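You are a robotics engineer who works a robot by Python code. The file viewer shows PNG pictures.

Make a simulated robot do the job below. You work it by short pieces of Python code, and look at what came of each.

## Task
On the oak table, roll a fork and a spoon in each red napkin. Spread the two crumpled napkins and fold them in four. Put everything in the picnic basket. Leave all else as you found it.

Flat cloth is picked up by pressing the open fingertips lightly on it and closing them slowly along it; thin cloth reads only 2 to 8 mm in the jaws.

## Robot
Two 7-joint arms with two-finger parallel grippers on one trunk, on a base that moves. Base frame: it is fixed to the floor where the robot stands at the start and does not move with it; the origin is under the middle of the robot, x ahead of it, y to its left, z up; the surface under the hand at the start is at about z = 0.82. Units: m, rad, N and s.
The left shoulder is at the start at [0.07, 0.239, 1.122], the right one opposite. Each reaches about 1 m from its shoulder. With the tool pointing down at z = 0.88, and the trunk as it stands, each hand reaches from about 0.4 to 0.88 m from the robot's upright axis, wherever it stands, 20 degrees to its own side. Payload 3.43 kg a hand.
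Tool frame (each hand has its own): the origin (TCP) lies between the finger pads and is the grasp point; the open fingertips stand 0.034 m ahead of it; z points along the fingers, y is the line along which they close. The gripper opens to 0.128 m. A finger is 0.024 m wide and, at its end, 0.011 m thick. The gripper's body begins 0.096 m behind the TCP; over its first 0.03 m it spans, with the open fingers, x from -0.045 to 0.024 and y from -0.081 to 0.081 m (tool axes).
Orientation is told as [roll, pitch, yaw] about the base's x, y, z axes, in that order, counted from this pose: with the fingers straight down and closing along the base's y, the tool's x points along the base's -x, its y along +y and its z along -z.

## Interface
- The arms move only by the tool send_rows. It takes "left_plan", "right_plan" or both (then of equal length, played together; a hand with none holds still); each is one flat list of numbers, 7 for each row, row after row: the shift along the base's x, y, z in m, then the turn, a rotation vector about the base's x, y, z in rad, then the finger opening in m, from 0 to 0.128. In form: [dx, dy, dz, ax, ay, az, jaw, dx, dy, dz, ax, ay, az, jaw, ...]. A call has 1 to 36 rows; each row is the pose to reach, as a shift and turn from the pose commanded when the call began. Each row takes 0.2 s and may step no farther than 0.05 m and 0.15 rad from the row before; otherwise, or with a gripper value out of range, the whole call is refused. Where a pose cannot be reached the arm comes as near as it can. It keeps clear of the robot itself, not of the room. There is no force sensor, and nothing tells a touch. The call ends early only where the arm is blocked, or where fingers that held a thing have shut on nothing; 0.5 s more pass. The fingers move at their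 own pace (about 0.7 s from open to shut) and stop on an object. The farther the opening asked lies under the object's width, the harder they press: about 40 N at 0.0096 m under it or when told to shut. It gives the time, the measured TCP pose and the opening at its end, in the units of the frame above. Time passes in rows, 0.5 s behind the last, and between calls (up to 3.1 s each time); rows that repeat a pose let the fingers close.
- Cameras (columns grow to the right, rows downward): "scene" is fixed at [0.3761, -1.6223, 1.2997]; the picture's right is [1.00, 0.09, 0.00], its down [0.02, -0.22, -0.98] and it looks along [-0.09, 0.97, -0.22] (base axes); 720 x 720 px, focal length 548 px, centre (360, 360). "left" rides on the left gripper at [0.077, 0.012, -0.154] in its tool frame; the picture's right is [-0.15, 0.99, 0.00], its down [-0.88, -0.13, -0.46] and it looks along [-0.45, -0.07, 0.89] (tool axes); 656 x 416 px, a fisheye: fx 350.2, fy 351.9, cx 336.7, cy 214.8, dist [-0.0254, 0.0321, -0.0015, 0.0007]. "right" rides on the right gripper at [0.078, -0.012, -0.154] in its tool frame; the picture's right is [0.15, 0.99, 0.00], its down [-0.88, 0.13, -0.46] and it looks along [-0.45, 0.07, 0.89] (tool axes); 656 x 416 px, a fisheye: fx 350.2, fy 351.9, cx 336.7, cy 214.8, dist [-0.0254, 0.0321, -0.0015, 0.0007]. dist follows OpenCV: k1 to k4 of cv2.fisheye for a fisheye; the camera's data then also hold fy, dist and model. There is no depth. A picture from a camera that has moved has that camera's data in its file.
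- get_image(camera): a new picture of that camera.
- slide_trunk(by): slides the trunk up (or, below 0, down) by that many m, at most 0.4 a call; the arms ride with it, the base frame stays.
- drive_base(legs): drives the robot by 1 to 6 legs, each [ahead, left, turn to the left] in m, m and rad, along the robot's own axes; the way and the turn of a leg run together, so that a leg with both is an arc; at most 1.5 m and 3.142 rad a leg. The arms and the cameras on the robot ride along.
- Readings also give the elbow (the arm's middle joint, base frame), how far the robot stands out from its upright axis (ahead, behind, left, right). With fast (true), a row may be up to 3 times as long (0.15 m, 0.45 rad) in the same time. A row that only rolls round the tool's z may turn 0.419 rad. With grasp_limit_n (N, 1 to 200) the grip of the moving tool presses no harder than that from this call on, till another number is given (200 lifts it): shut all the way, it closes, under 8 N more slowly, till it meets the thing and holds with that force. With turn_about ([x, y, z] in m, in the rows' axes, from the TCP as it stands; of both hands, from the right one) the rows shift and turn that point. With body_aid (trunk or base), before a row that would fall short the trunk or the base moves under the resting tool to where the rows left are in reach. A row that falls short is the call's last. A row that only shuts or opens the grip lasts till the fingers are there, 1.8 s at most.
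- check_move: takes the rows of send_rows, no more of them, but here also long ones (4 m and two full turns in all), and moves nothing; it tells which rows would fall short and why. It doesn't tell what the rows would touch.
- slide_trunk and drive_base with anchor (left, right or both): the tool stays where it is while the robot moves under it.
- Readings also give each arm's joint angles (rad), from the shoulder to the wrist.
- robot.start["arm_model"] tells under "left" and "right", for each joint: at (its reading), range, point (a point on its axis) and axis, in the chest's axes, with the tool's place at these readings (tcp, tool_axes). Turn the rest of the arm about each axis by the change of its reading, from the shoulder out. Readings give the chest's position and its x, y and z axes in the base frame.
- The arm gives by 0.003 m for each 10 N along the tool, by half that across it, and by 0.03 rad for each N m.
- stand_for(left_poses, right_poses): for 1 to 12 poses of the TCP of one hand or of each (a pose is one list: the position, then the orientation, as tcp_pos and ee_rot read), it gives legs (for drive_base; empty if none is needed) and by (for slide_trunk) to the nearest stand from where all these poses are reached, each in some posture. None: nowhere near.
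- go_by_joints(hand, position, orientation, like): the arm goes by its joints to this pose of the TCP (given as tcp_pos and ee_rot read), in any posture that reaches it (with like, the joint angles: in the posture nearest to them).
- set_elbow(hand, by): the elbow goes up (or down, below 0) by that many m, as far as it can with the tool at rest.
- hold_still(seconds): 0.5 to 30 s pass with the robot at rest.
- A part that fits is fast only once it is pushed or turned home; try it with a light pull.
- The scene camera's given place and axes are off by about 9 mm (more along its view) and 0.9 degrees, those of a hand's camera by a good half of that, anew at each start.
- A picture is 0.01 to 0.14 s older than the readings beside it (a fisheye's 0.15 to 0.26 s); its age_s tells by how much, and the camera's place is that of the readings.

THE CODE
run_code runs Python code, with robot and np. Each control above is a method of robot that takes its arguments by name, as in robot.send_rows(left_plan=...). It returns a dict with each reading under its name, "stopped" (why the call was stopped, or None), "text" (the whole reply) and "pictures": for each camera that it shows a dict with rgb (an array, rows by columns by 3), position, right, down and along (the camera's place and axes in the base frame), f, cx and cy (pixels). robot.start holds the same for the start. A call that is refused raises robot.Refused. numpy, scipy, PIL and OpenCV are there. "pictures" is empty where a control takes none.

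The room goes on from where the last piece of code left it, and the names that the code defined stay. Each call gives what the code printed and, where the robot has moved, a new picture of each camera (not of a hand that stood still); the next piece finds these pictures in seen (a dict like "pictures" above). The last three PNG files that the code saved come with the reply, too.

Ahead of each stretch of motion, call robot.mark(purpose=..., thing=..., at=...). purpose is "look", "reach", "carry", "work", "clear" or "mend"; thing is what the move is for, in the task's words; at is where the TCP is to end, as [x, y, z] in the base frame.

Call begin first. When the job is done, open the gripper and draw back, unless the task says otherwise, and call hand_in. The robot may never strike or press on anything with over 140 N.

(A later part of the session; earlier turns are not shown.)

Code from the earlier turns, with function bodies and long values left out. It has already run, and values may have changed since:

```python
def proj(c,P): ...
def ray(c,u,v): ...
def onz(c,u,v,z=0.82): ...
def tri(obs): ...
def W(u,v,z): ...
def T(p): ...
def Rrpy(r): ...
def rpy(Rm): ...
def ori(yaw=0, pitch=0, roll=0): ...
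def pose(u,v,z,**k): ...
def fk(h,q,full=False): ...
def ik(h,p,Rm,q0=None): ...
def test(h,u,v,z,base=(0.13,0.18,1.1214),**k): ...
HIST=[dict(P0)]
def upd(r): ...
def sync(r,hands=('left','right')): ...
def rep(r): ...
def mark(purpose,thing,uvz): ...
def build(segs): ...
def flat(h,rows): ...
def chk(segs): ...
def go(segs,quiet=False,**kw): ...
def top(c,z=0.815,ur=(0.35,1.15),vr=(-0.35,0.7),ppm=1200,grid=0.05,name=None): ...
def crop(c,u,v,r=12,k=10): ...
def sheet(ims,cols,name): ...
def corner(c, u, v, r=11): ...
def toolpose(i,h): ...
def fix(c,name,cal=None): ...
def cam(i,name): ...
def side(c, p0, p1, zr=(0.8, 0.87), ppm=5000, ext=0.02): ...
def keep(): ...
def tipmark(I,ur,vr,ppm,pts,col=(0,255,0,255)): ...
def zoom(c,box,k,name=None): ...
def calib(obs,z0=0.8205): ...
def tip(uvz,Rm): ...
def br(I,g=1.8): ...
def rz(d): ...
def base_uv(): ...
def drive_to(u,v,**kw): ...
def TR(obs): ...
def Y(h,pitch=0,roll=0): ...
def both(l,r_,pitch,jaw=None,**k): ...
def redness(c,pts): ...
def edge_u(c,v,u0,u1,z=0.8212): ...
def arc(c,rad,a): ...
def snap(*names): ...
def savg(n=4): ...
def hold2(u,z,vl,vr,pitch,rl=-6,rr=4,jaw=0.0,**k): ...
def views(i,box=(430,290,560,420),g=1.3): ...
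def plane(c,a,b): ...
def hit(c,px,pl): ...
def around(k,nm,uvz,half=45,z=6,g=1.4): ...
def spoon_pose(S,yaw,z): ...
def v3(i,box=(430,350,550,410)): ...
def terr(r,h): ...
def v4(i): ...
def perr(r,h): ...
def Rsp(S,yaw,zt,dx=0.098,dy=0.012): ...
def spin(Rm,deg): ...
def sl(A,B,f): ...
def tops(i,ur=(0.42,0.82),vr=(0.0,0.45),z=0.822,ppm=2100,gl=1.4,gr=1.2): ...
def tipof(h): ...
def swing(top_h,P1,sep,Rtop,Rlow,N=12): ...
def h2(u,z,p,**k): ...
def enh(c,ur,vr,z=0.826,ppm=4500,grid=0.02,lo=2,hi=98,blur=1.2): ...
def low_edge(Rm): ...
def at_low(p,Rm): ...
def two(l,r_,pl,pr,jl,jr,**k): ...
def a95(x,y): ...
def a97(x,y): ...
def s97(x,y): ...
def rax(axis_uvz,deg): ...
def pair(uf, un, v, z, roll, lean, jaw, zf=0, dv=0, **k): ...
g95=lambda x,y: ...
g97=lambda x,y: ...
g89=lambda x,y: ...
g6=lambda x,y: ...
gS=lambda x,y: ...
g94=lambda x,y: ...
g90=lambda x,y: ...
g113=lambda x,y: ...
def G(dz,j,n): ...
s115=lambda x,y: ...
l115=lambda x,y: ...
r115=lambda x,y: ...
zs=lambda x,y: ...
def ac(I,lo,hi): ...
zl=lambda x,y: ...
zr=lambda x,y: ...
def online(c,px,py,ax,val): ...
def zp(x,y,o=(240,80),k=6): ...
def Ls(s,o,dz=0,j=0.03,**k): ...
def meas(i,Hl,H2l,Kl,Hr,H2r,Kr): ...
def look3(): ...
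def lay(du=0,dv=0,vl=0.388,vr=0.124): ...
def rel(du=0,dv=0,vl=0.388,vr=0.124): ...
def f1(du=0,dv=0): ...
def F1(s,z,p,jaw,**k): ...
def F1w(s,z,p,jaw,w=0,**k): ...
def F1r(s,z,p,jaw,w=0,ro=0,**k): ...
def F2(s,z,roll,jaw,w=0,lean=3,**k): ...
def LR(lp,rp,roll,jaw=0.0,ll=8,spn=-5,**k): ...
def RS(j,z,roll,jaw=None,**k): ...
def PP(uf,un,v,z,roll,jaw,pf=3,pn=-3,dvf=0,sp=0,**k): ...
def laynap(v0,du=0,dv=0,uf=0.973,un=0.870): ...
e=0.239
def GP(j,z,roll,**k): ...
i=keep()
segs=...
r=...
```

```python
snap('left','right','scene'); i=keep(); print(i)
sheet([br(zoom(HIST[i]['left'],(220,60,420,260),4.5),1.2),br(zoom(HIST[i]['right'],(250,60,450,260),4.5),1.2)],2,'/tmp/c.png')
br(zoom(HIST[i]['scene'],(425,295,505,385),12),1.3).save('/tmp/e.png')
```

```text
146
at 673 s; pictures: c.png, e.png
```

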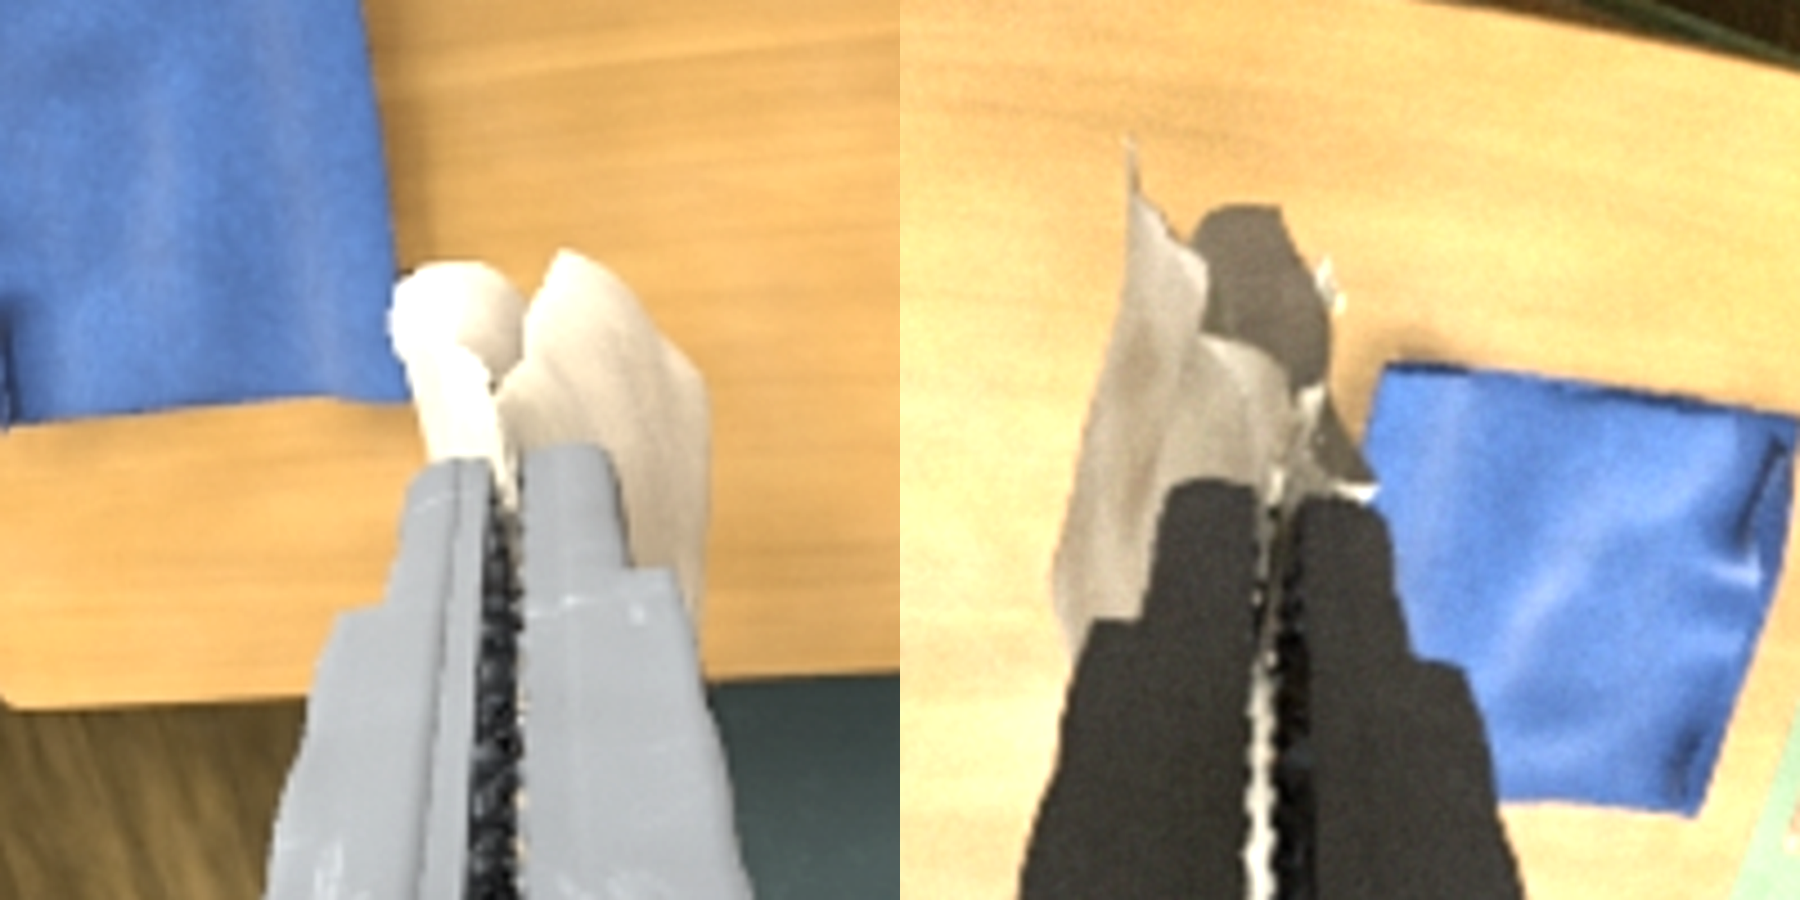

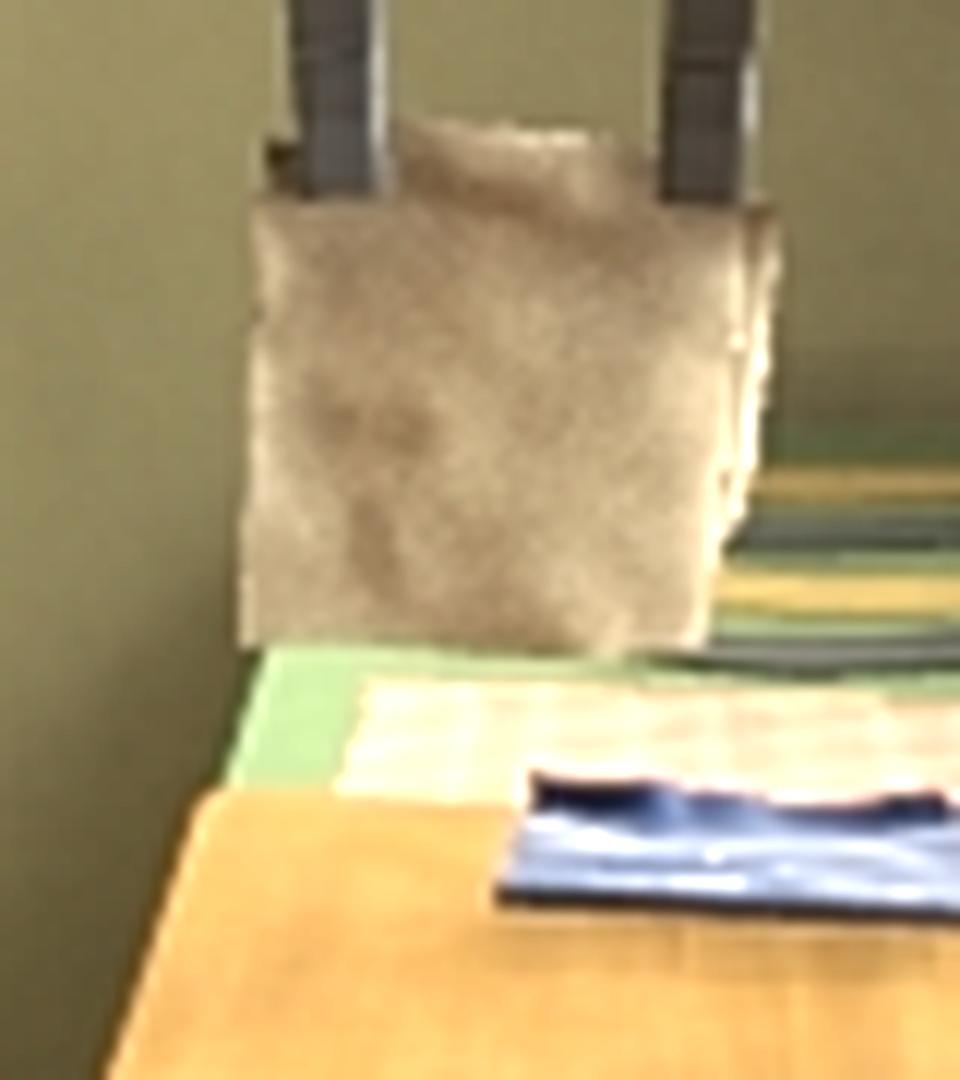

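```python
def laynap(v0,du=0,dv=0,uf=0.973,un=0.870,L=0.13,part=(0,99)):
    zt=0.827+L
    P=[(v0-0.025,1.055,16,0,4),(v0-0.02,zt+0.05,18,0,2),(v0,zt+0.008,20,0,2),(v0-0.028,zt-0.012,20,0,2),(v0-0.062,zt-0.042,22,0,2),(v0-0.10,zt-0.08,25,0,2),(v0-0.128,0.849,28,0,2),(v0-0.137,0.843,30,0,1),
       (v0-0.144,0.843,30,0.016,2),(v0-0.156,0.846,20,0.028,2),(v0-0.176,0.853,9,0.028,2),(v0-0.192,0.872,0,0.026,2),(v0-0.17,0.95,0,0.04,3)]
    return [PP(uf+du,un+du,v+dv,z,ro,j,pf=-7,pn=-12,n=n) for v,z,ro,j,n in P[part[0]:part[1]]]
b=base_uv()[0]
for bu,bv in ((0.31,0.245),(0.35,0.245)):
    r=chk(laynap(0.592,b[0]-bu,b[1]-bv))
```

```text
29 rows: every row is in reach
28 rows: every row is in reach
at 673 s; pictures: scene
```

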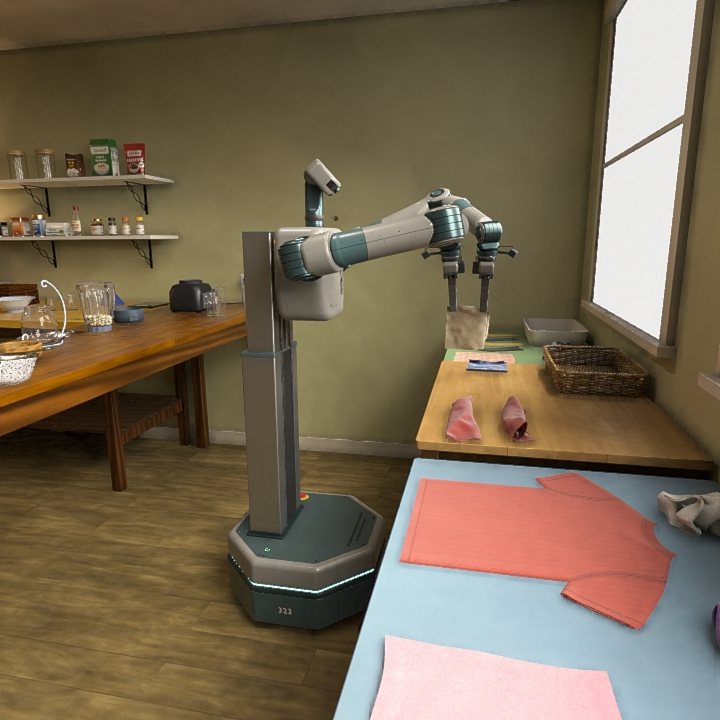

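```python
S=cam(144,'scene'); S2=cam(146,'scene')
sheet([br(zoom(HIST[144]['scene'],(460,255,530,350),9),1.5),br(zoom(HIST[146]['scene'],(570,270,720,400),6.5),1.5)],2,'/tmp/c.png')
for i,nm in ((131,'right'),(124,'right'),(131,'left')):
    pass
sheet([br(top(cam(i,nm),z,(0.95,1.2),(-0.1,0.7),1100,0.05),1.3) for z in (0.96,1.0) for i,nm in ((131,'left'),(124,'right'))],2,'/tmp/b.png')
print(online(S,518,283,1,0.35),online(S,484,283,1,0.339),online(S,484,345,1,0.339))
```

```text
[0.6926 0.35   1.1582] [0.5821 0.339  1.1578] [0.5909 0.339  0.9463]
at 673 s; pictures: c.png, b.png
```

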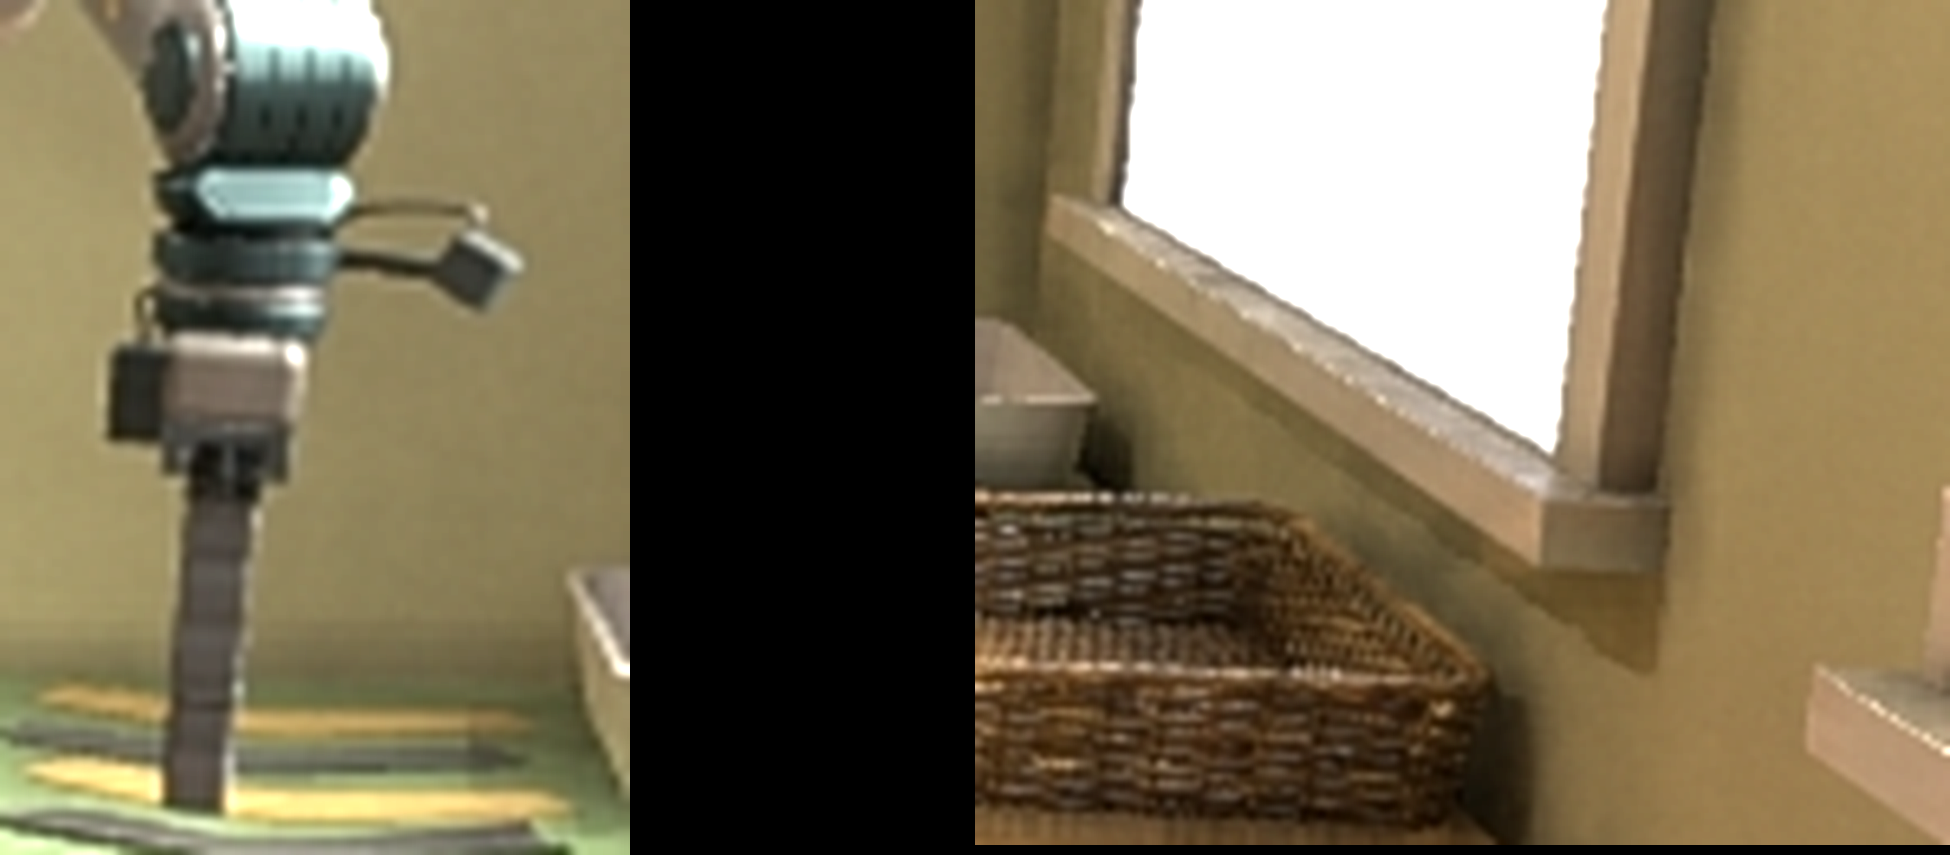

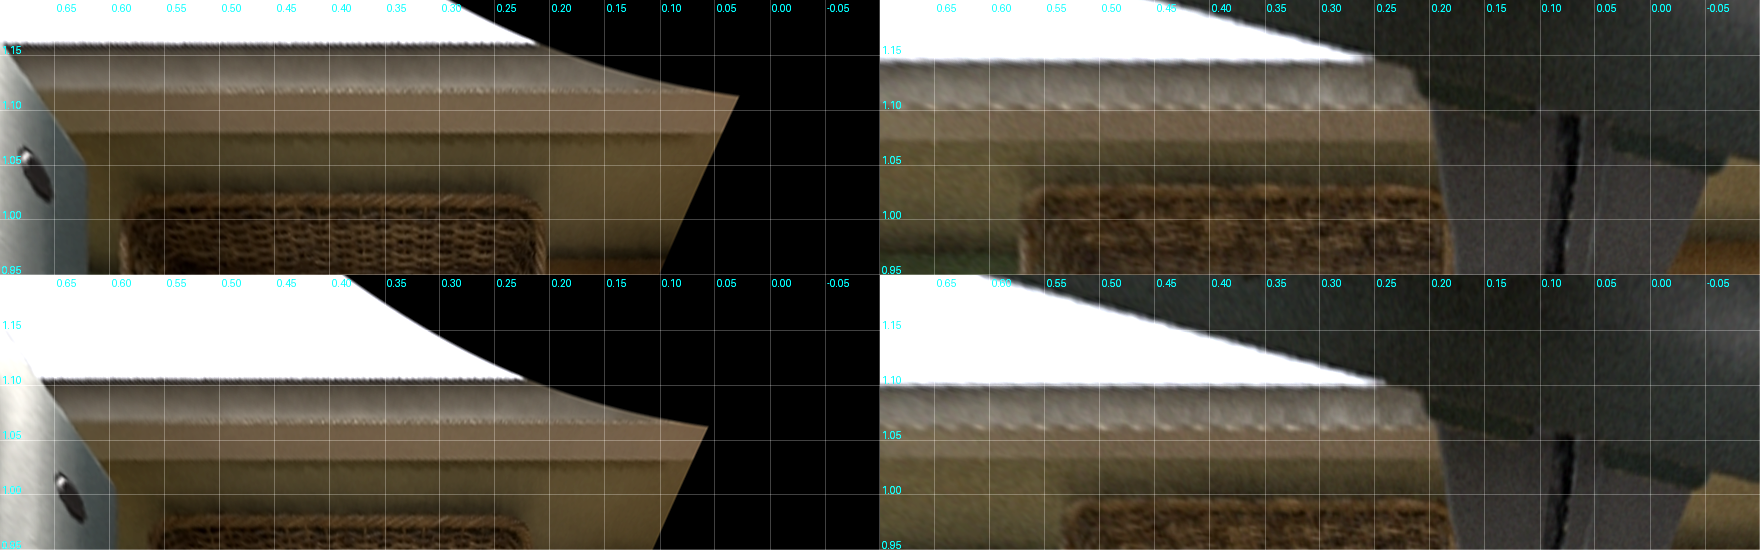

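```python
def laynap(v0,du=0,dv=0,uf=0.968,un=0.865,L=0.13,part=(0,99)):
    zt=0.827+L
    P=[(v0-0.025,1.055,16,0,5),(v0-0.02,zt+0.05,18,0,2),(v0,zt+0.010,20,0,2),(v0-0.028,zt-0.012,20,0,2),(v0-0.062,zt-0.042,21,0,2),(v0-0.10,zt-0.08,23,0,2),(v0-0.128,0.850,25,0,2),(v0-0.137,0.843,25,0,1),
       (v0-0.144,0.843,25,0.016,2),(v0-0.156,0.846,17,0.028,2),(v0-0.176,0.853,8,0.028,2),(v0-0.192,0.872,0,0.026,2),(v0-0.17,0.95,0,0.04,3)]
    return [PP(uf+du,un+du,v+dv,z,ro,j,pf=-7,pn=-11.5,n=n) for v,z,ro,j,n in P[part[0]:part[1]]]
r=drive_to(0.31,0.24)
if not r['stopped']:
    r=chk(laynap(0.592))
    if 'every row' in r['text']: r=go(laynap(0.592,part=(0,2)),grasp_limit_n=25)
```

```text
t 676.7 stopped: None
left uvz [0.9264 0.3747 1.0884] err mm [0. 0. 0.] rot err [0. 0. 0.] jaw 0.003 q [ 2.07  0.34 -2.12  1.64 -1.16  1.38  1.1 ]
right uvz [0.8216 0.3755 1.0888] err mm [0. 0. 0.] rot err [0. 0. 0.] jaw 0.0036 q [ 1.79  0.1  -1.61  1.78 -1.46  1.34 -1.45]
base (array([0.31346619, 0.2382617 ]), -0.112)
29 rows: every row is in reach
t 678.9 stopped: None
left uvz [0.9614 0.5629 1.0399] err mm [-2.5  1.3  0.8] rot err [-0.005  0.006  0.001] jaw 0.003 q [ 2.    0.64 -2.17  1.72 -1.56  1.39  0.97]
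right uvz [0.8583 0.5633 1.039 ] err mm [0.1 1.6 0.3] rot err [-0.001 -0.003 -0.004] jaw 0.0036 q [ 1.7  -0.27 -1.67  1.33 -1.66  1.17 -1.45]
at 679 s; pictures: scene, right, left
```

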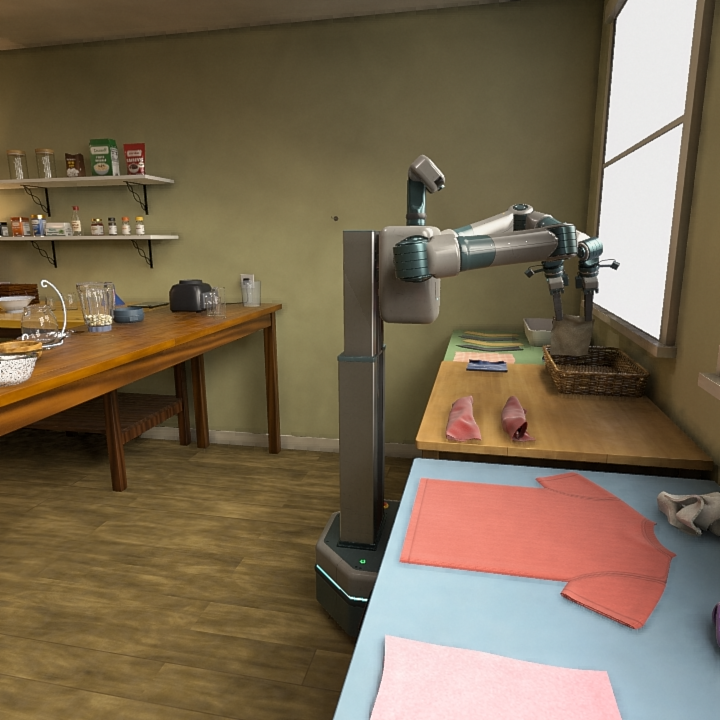

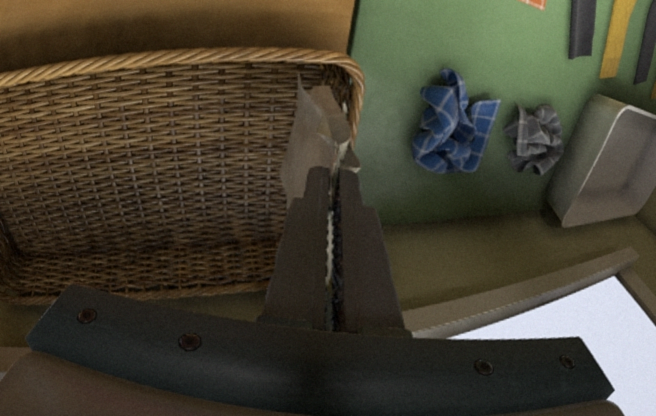

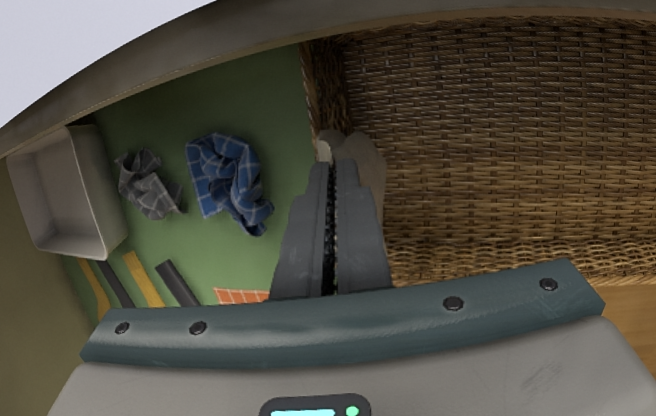

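```python
snap('left','right','scene'); i=keep(); print(i)
tops(i,ur=(0.80,1.06),vr=(0.42,0.68),z=0.877,ppm=3500,gl=2.0,gr=2.0)
br(zoom(HIST[i]['scene'],(530,300,660,400),10),1.6).save('/tmp/e.png')
S=cam(i,'scene'); print(online(S,551,354,1,0.565),online(S,587,355,1,0.565))
```

```text
147
[0.8391 0.565  0.8783] [0.9661 0.565  0.8795]
at 681 s; pictures: b.png, e.png
```

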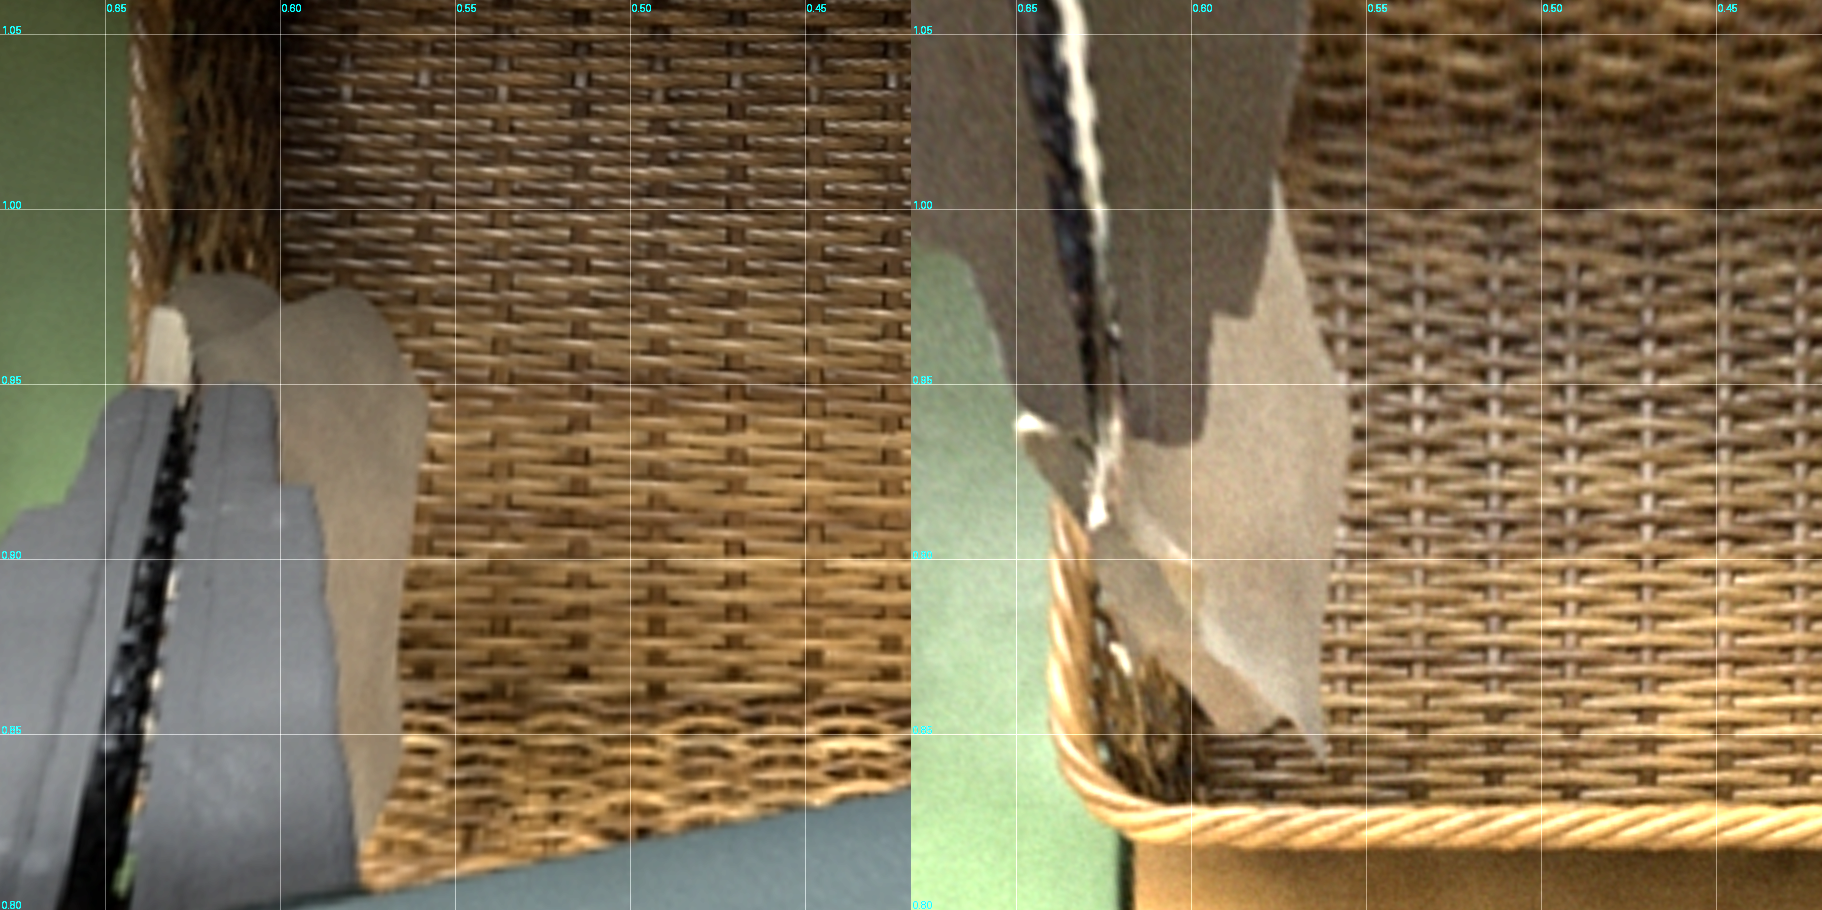

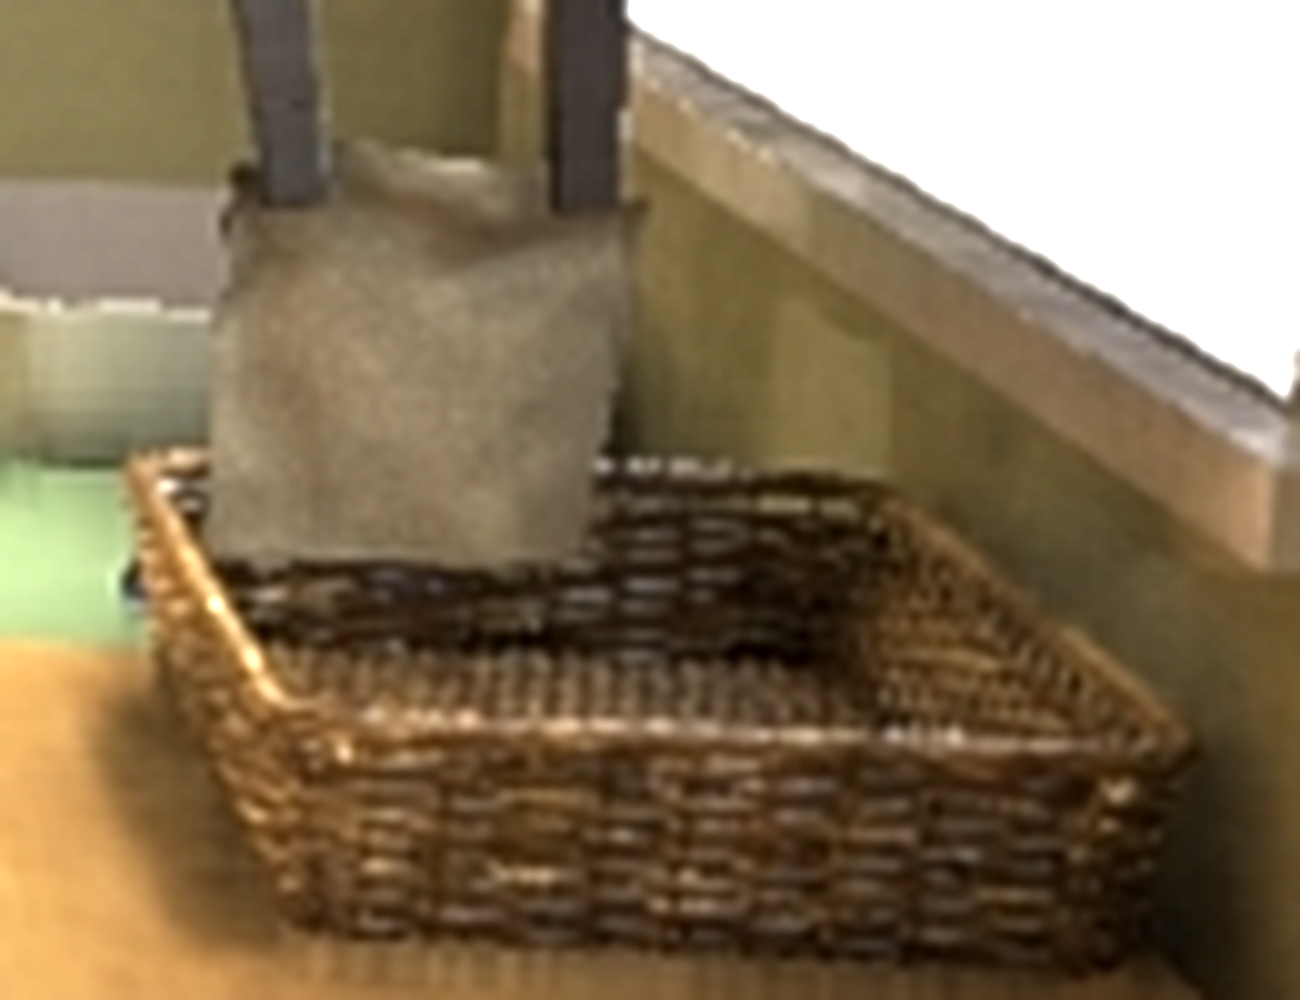

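```python
r=go(laynap(0.594,uf=0.974,un=0.871,part=(2,8)),grasp_limit_n=25)
```

```text
t 683.7 stopped: None
left uvz [0.9679 0.4432 0.8738] err mm [-1.9  0.4  0.2] rot err [0.001 0.006 0.002] jaw 0.003 q [ 1.69  0.3  -2.21  1.55 -1.71  1.34  1.25]
right uvz [0.8651 0.4434 0.8738] err mm [0.8 0.5 0.6] rot err [-0.002  0.001 -0.003] jaw 0.0036 q [ 1.47  0.03 -1.88  1.65 -2.02  0.88 -1.28]
at 684 s; pictures: scene, right, left
```

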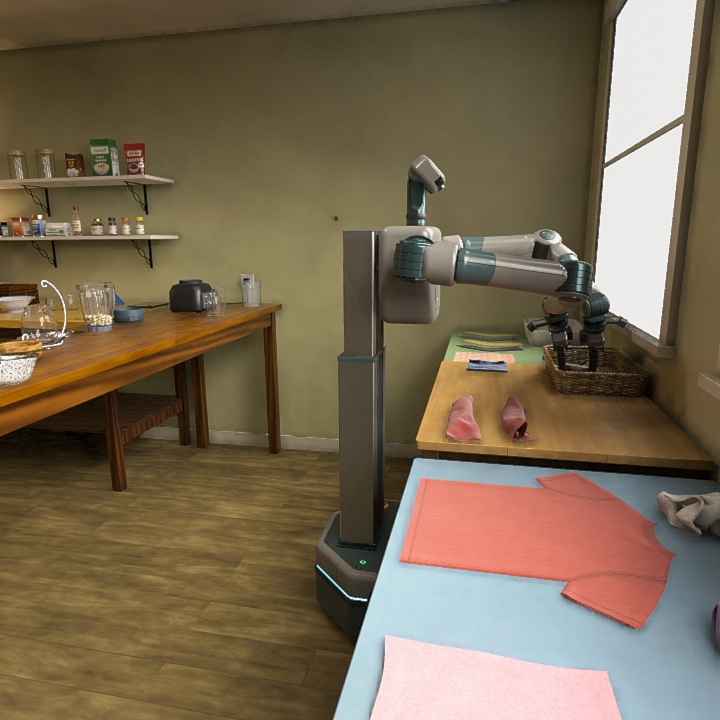

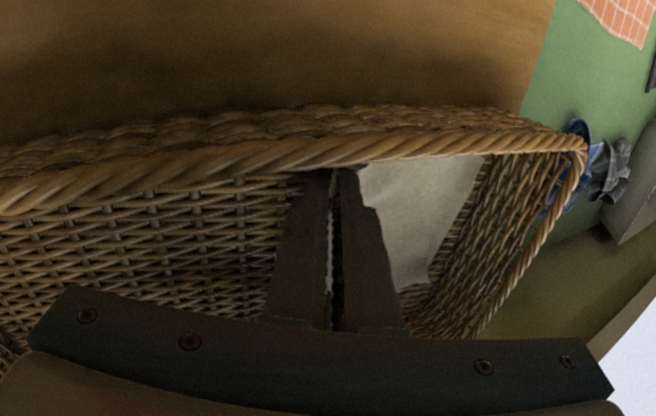

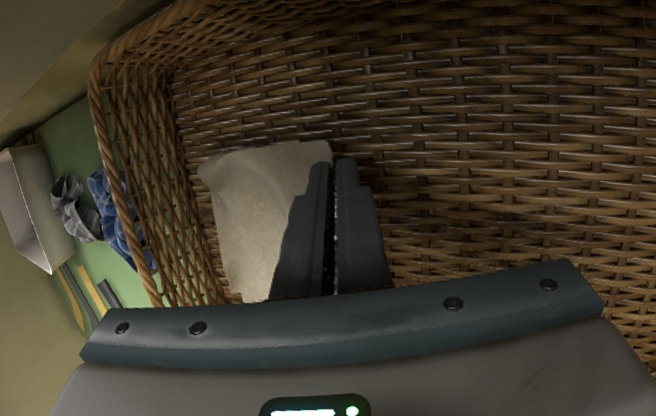

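```python
snap('left','right','scene'); i=keep(); print(i)
tops(i,ur=(0.80,1.06),vr=(0.38,0.65),z=0.832,ppm=3400,gl=1.8,gr=1.8)
br(zoom(HIST[i]['scene'],(530,320,660,400),10),1.6).save('/tmp/e.png')
```

```text
148
at 684 s; pictures: b.png, e.png
```

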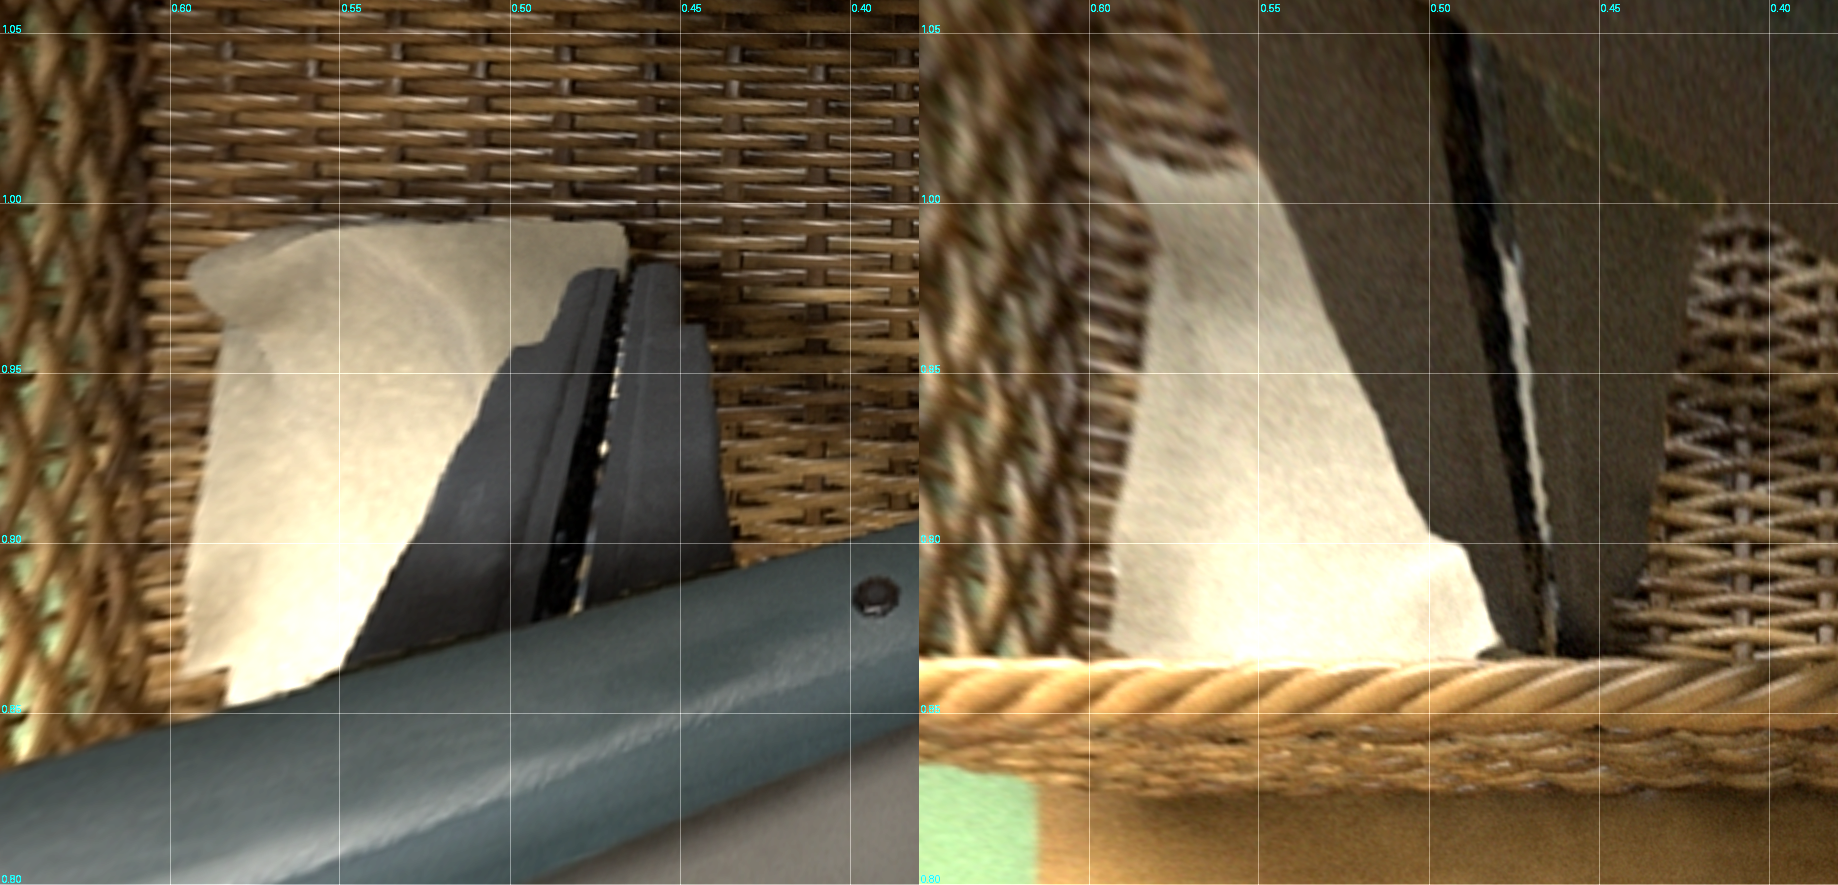

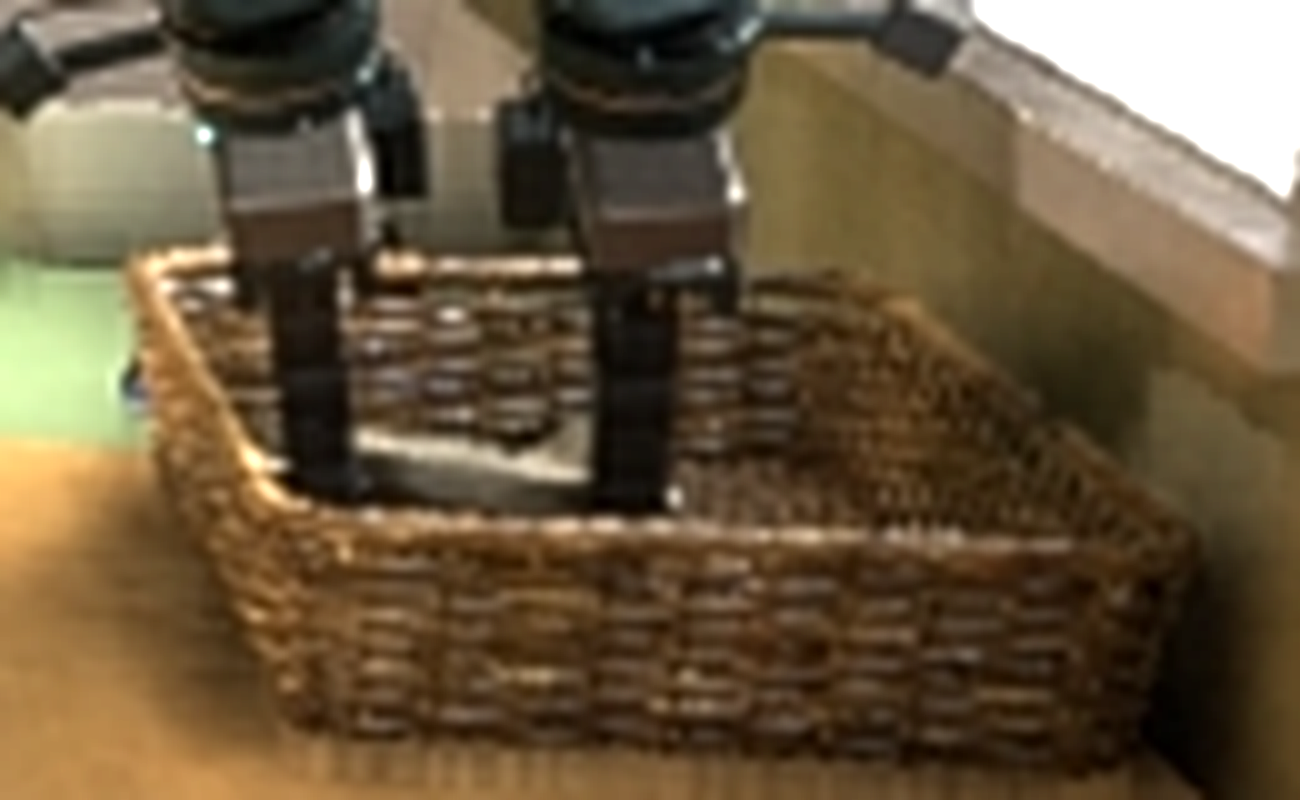

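```python
mark('clear','grey napkin in the basket',tip((0.974,0.424,0.95),ori(yaw=180)))
r=go(laynap(0.594,uf=0.974,un=0.871,part=(8,99)))
```

```text
t 686.6 stopped: None
left uvz [0.9692 0.4237 0.9837] err mm [-0.6 -0.3 -0. ] rot err [-0.005 -0.004 -0.001] jaw 0.0396 q [ 1.81  0.56 -2.01  1.69 -1.52  1.18  1.09]
right uvz [0.8636 0.4241 0.9831] err mm [-0.6  0.1 -0.2] rot err [-0.002 -0.001  0.007] jaw 0.0393 q [ 1.73 -0.13 -1.83  1.53 -1.61  1.32 -1.46]
at 687 s; pictures: scene, right, left
```

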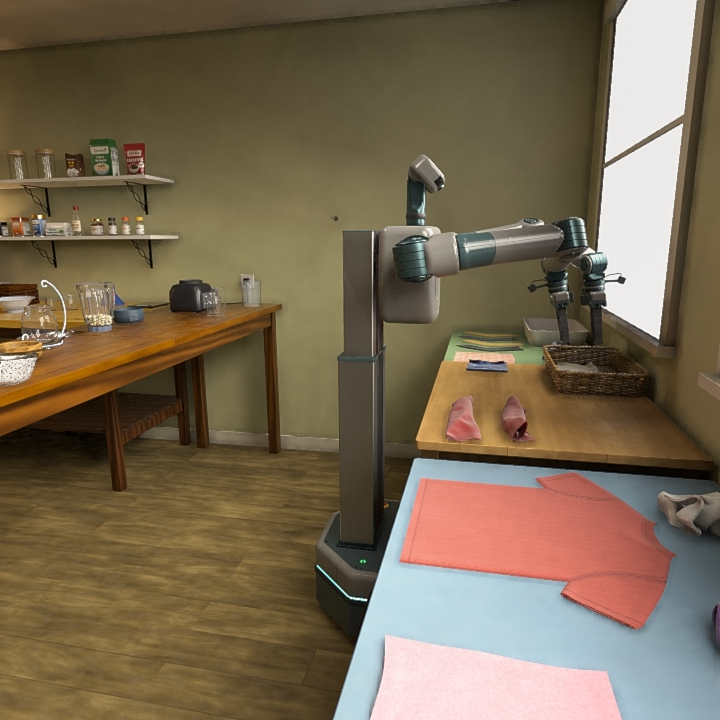

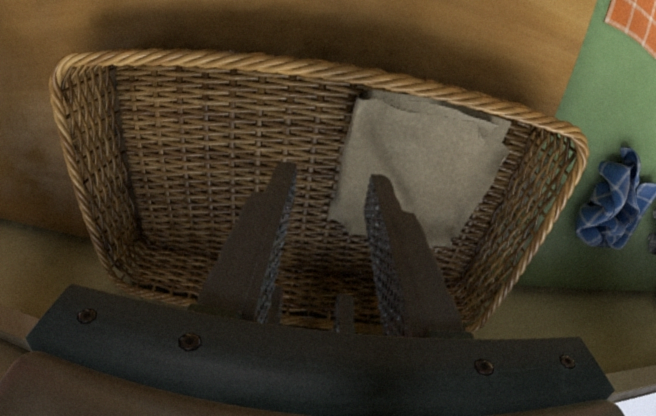

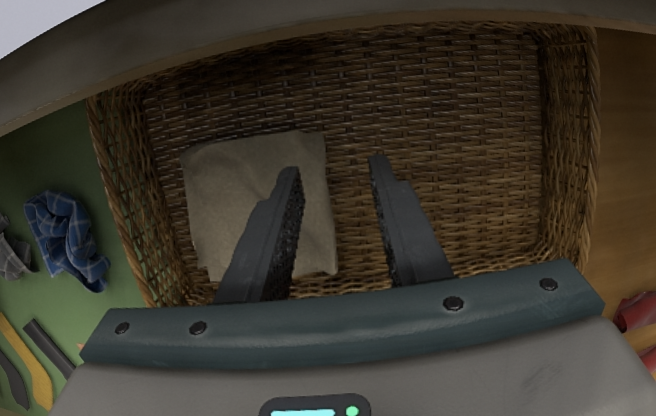

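```python
snap('left','right','scene'); i=keep(); print(i)
tops(i,ur=(0.80,1.06),vr=(0.38,0.65),z=0.832,ppm=3400,gl=1.8,gr=1.8)
br(zoom(HIST[i]['scene'],(530,320,660,400),10),1.6).save('/tmp/e.png')
```

```text
149
at 687 s; pictures: b.png, e.png
```

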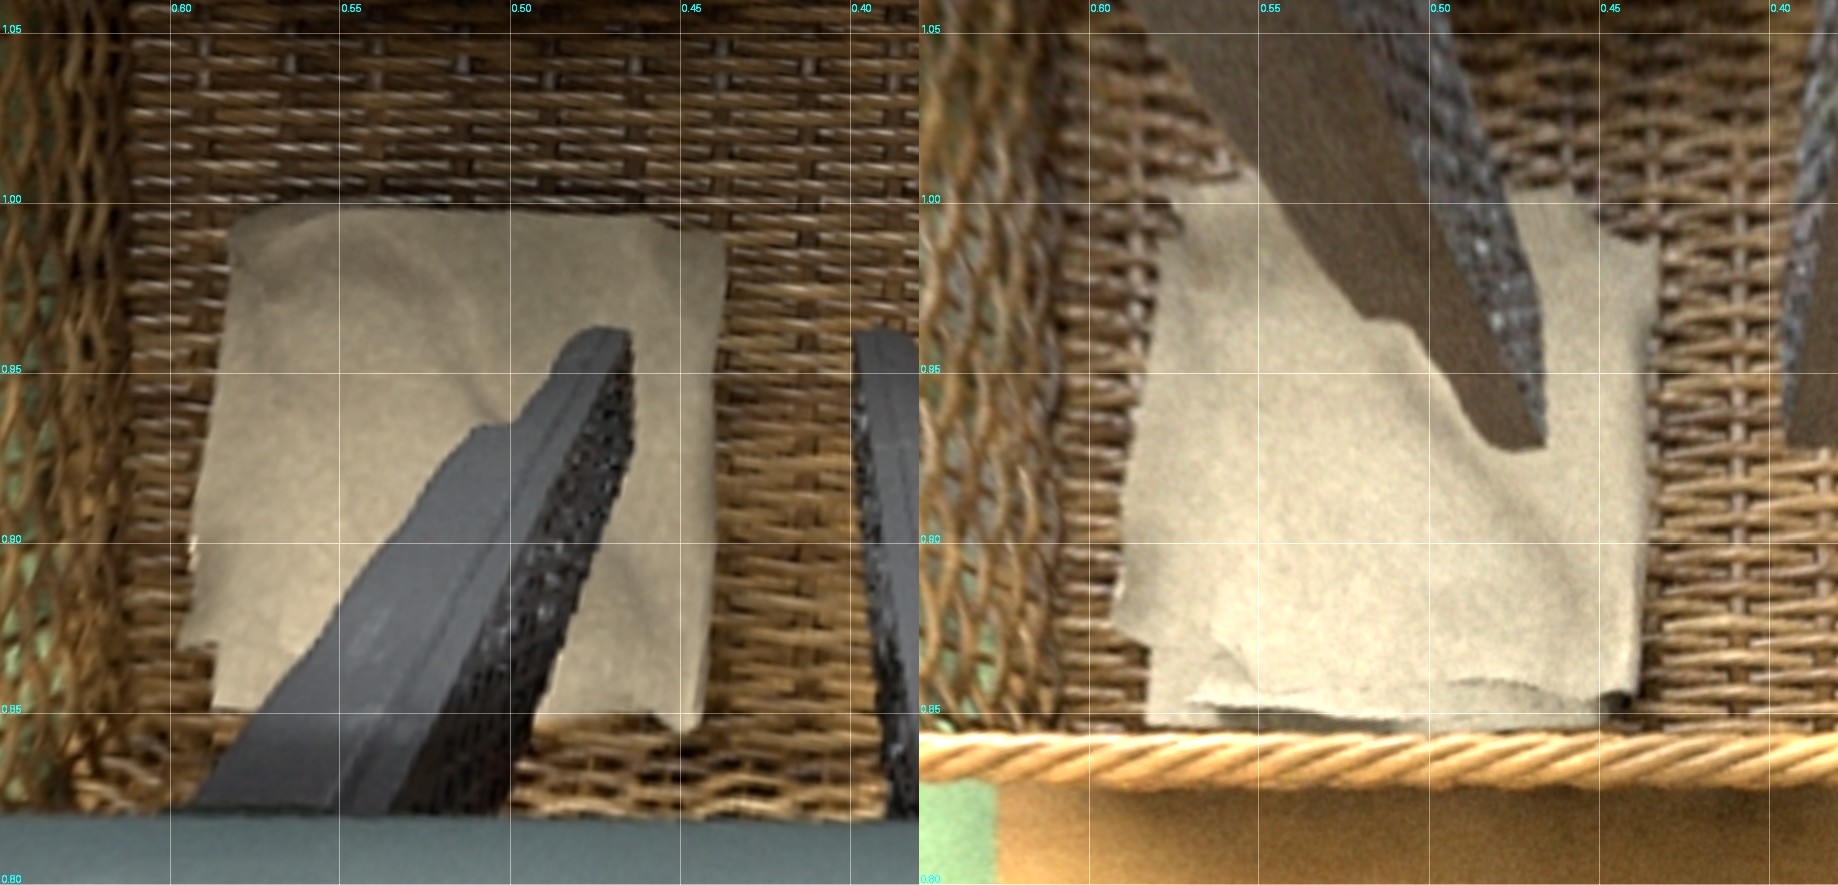

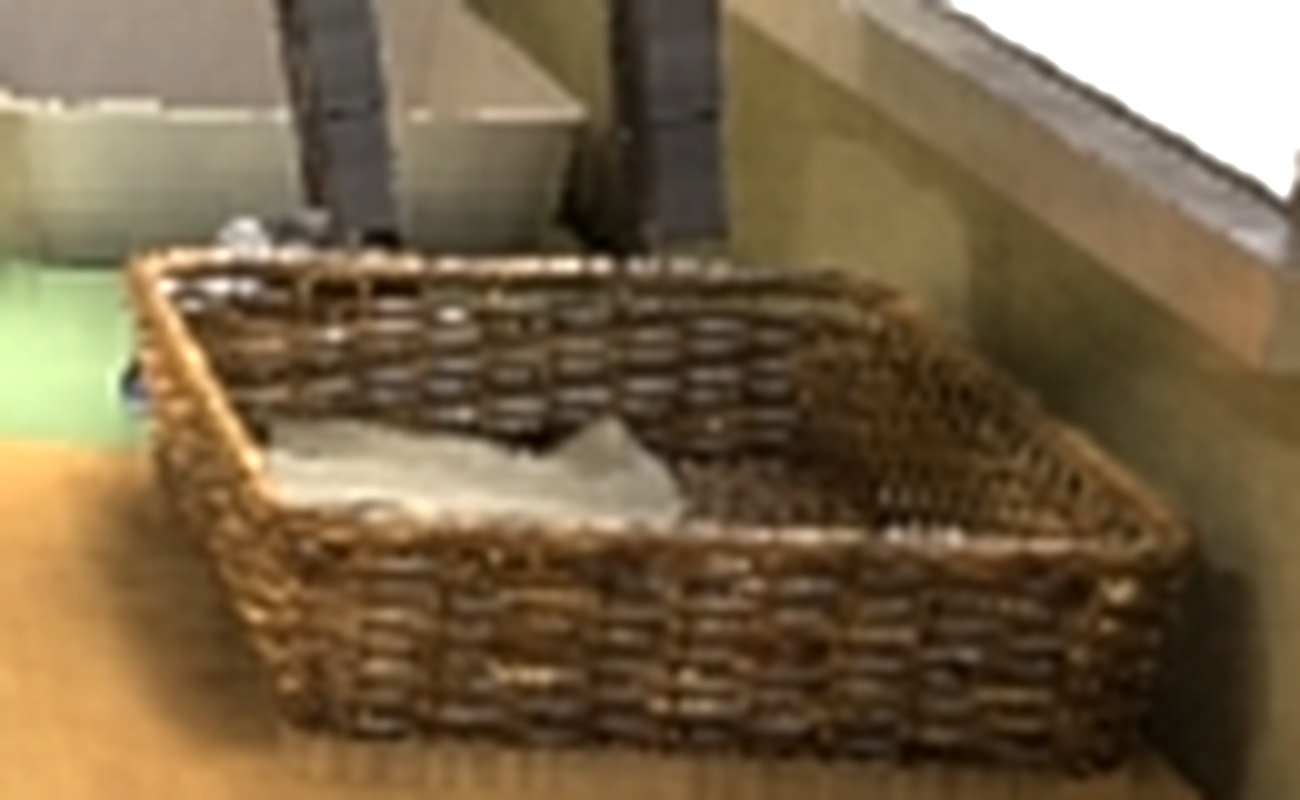

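```python
mark('reach','blue napkin, closed edge',tip((0.665,0.492,0.817),ori(yaw=180)))
r=drive_to(0.07,0.245)
segs=[PP(0.665,0.559,0.469,0.875,2,0.046,pf=2.5,pn=-2.5,n=5)]
r=chk(segs+[PP(0.665,0.559,0.469,0.817,2,0.046,pf=2.5,pn=-2.5,n=2),PP(0.665,0.559,0.492,0.817,4,0,pf=2.5,pn=-2.5,n=2),PP(0.665,0.559,0.51,0.875,6,0,n=2),PP(0.665,0.559,0.545,0.922,12,0,n=2),PP(0.665,0.559,0.56,0.962,16,0,n=2),PP(0.68,0.574,0.50,1.055,14,0,n=3)])
if 'every row' in r['text']: r=go(segs)
```

```text
t 689.1 stopped: None
left uvz [0.7237 0.4333 0.9833] err mm [0. 0. 0.] rot err [0. 0. 0.] jaw 0.0396 q [ 1.81  0.56 -2.01  1.69 -1.51  1.18  1.09]
right uvz [0.618  0.4325 0.9826] err mm [0. 0. 0.] rot err [0. 0. 0.] jaw 0.0393 q [ 1.73 -0.13 -1.83  1.53 -1.61  1.32 -1.46]
base (array([0.06236837, 0.24662384]), -0.107)
18 rows: every row is in reach
t 690.9 stopped: None
left uvz [0.6658 0.4678 0.9093] err mm [-0.7 -0.   0.4] rot err [-0.004 -0.004  0.   ] jaw 0.0455 q [ 1.71  0.61 -2.06  1.74 -1.5   1.2   1.07]
right uvz [0.557  0.4675 0.909 ] err mm [-0.5 -0.3  0.1] rot err [-0.002  0.002 -0.   ] jaw 0.0465 q [ 1.58 -0.2  -1.85  1.48 -1.59  1.26 -1.43]
at 691 s; pictures: scene, right, left
```

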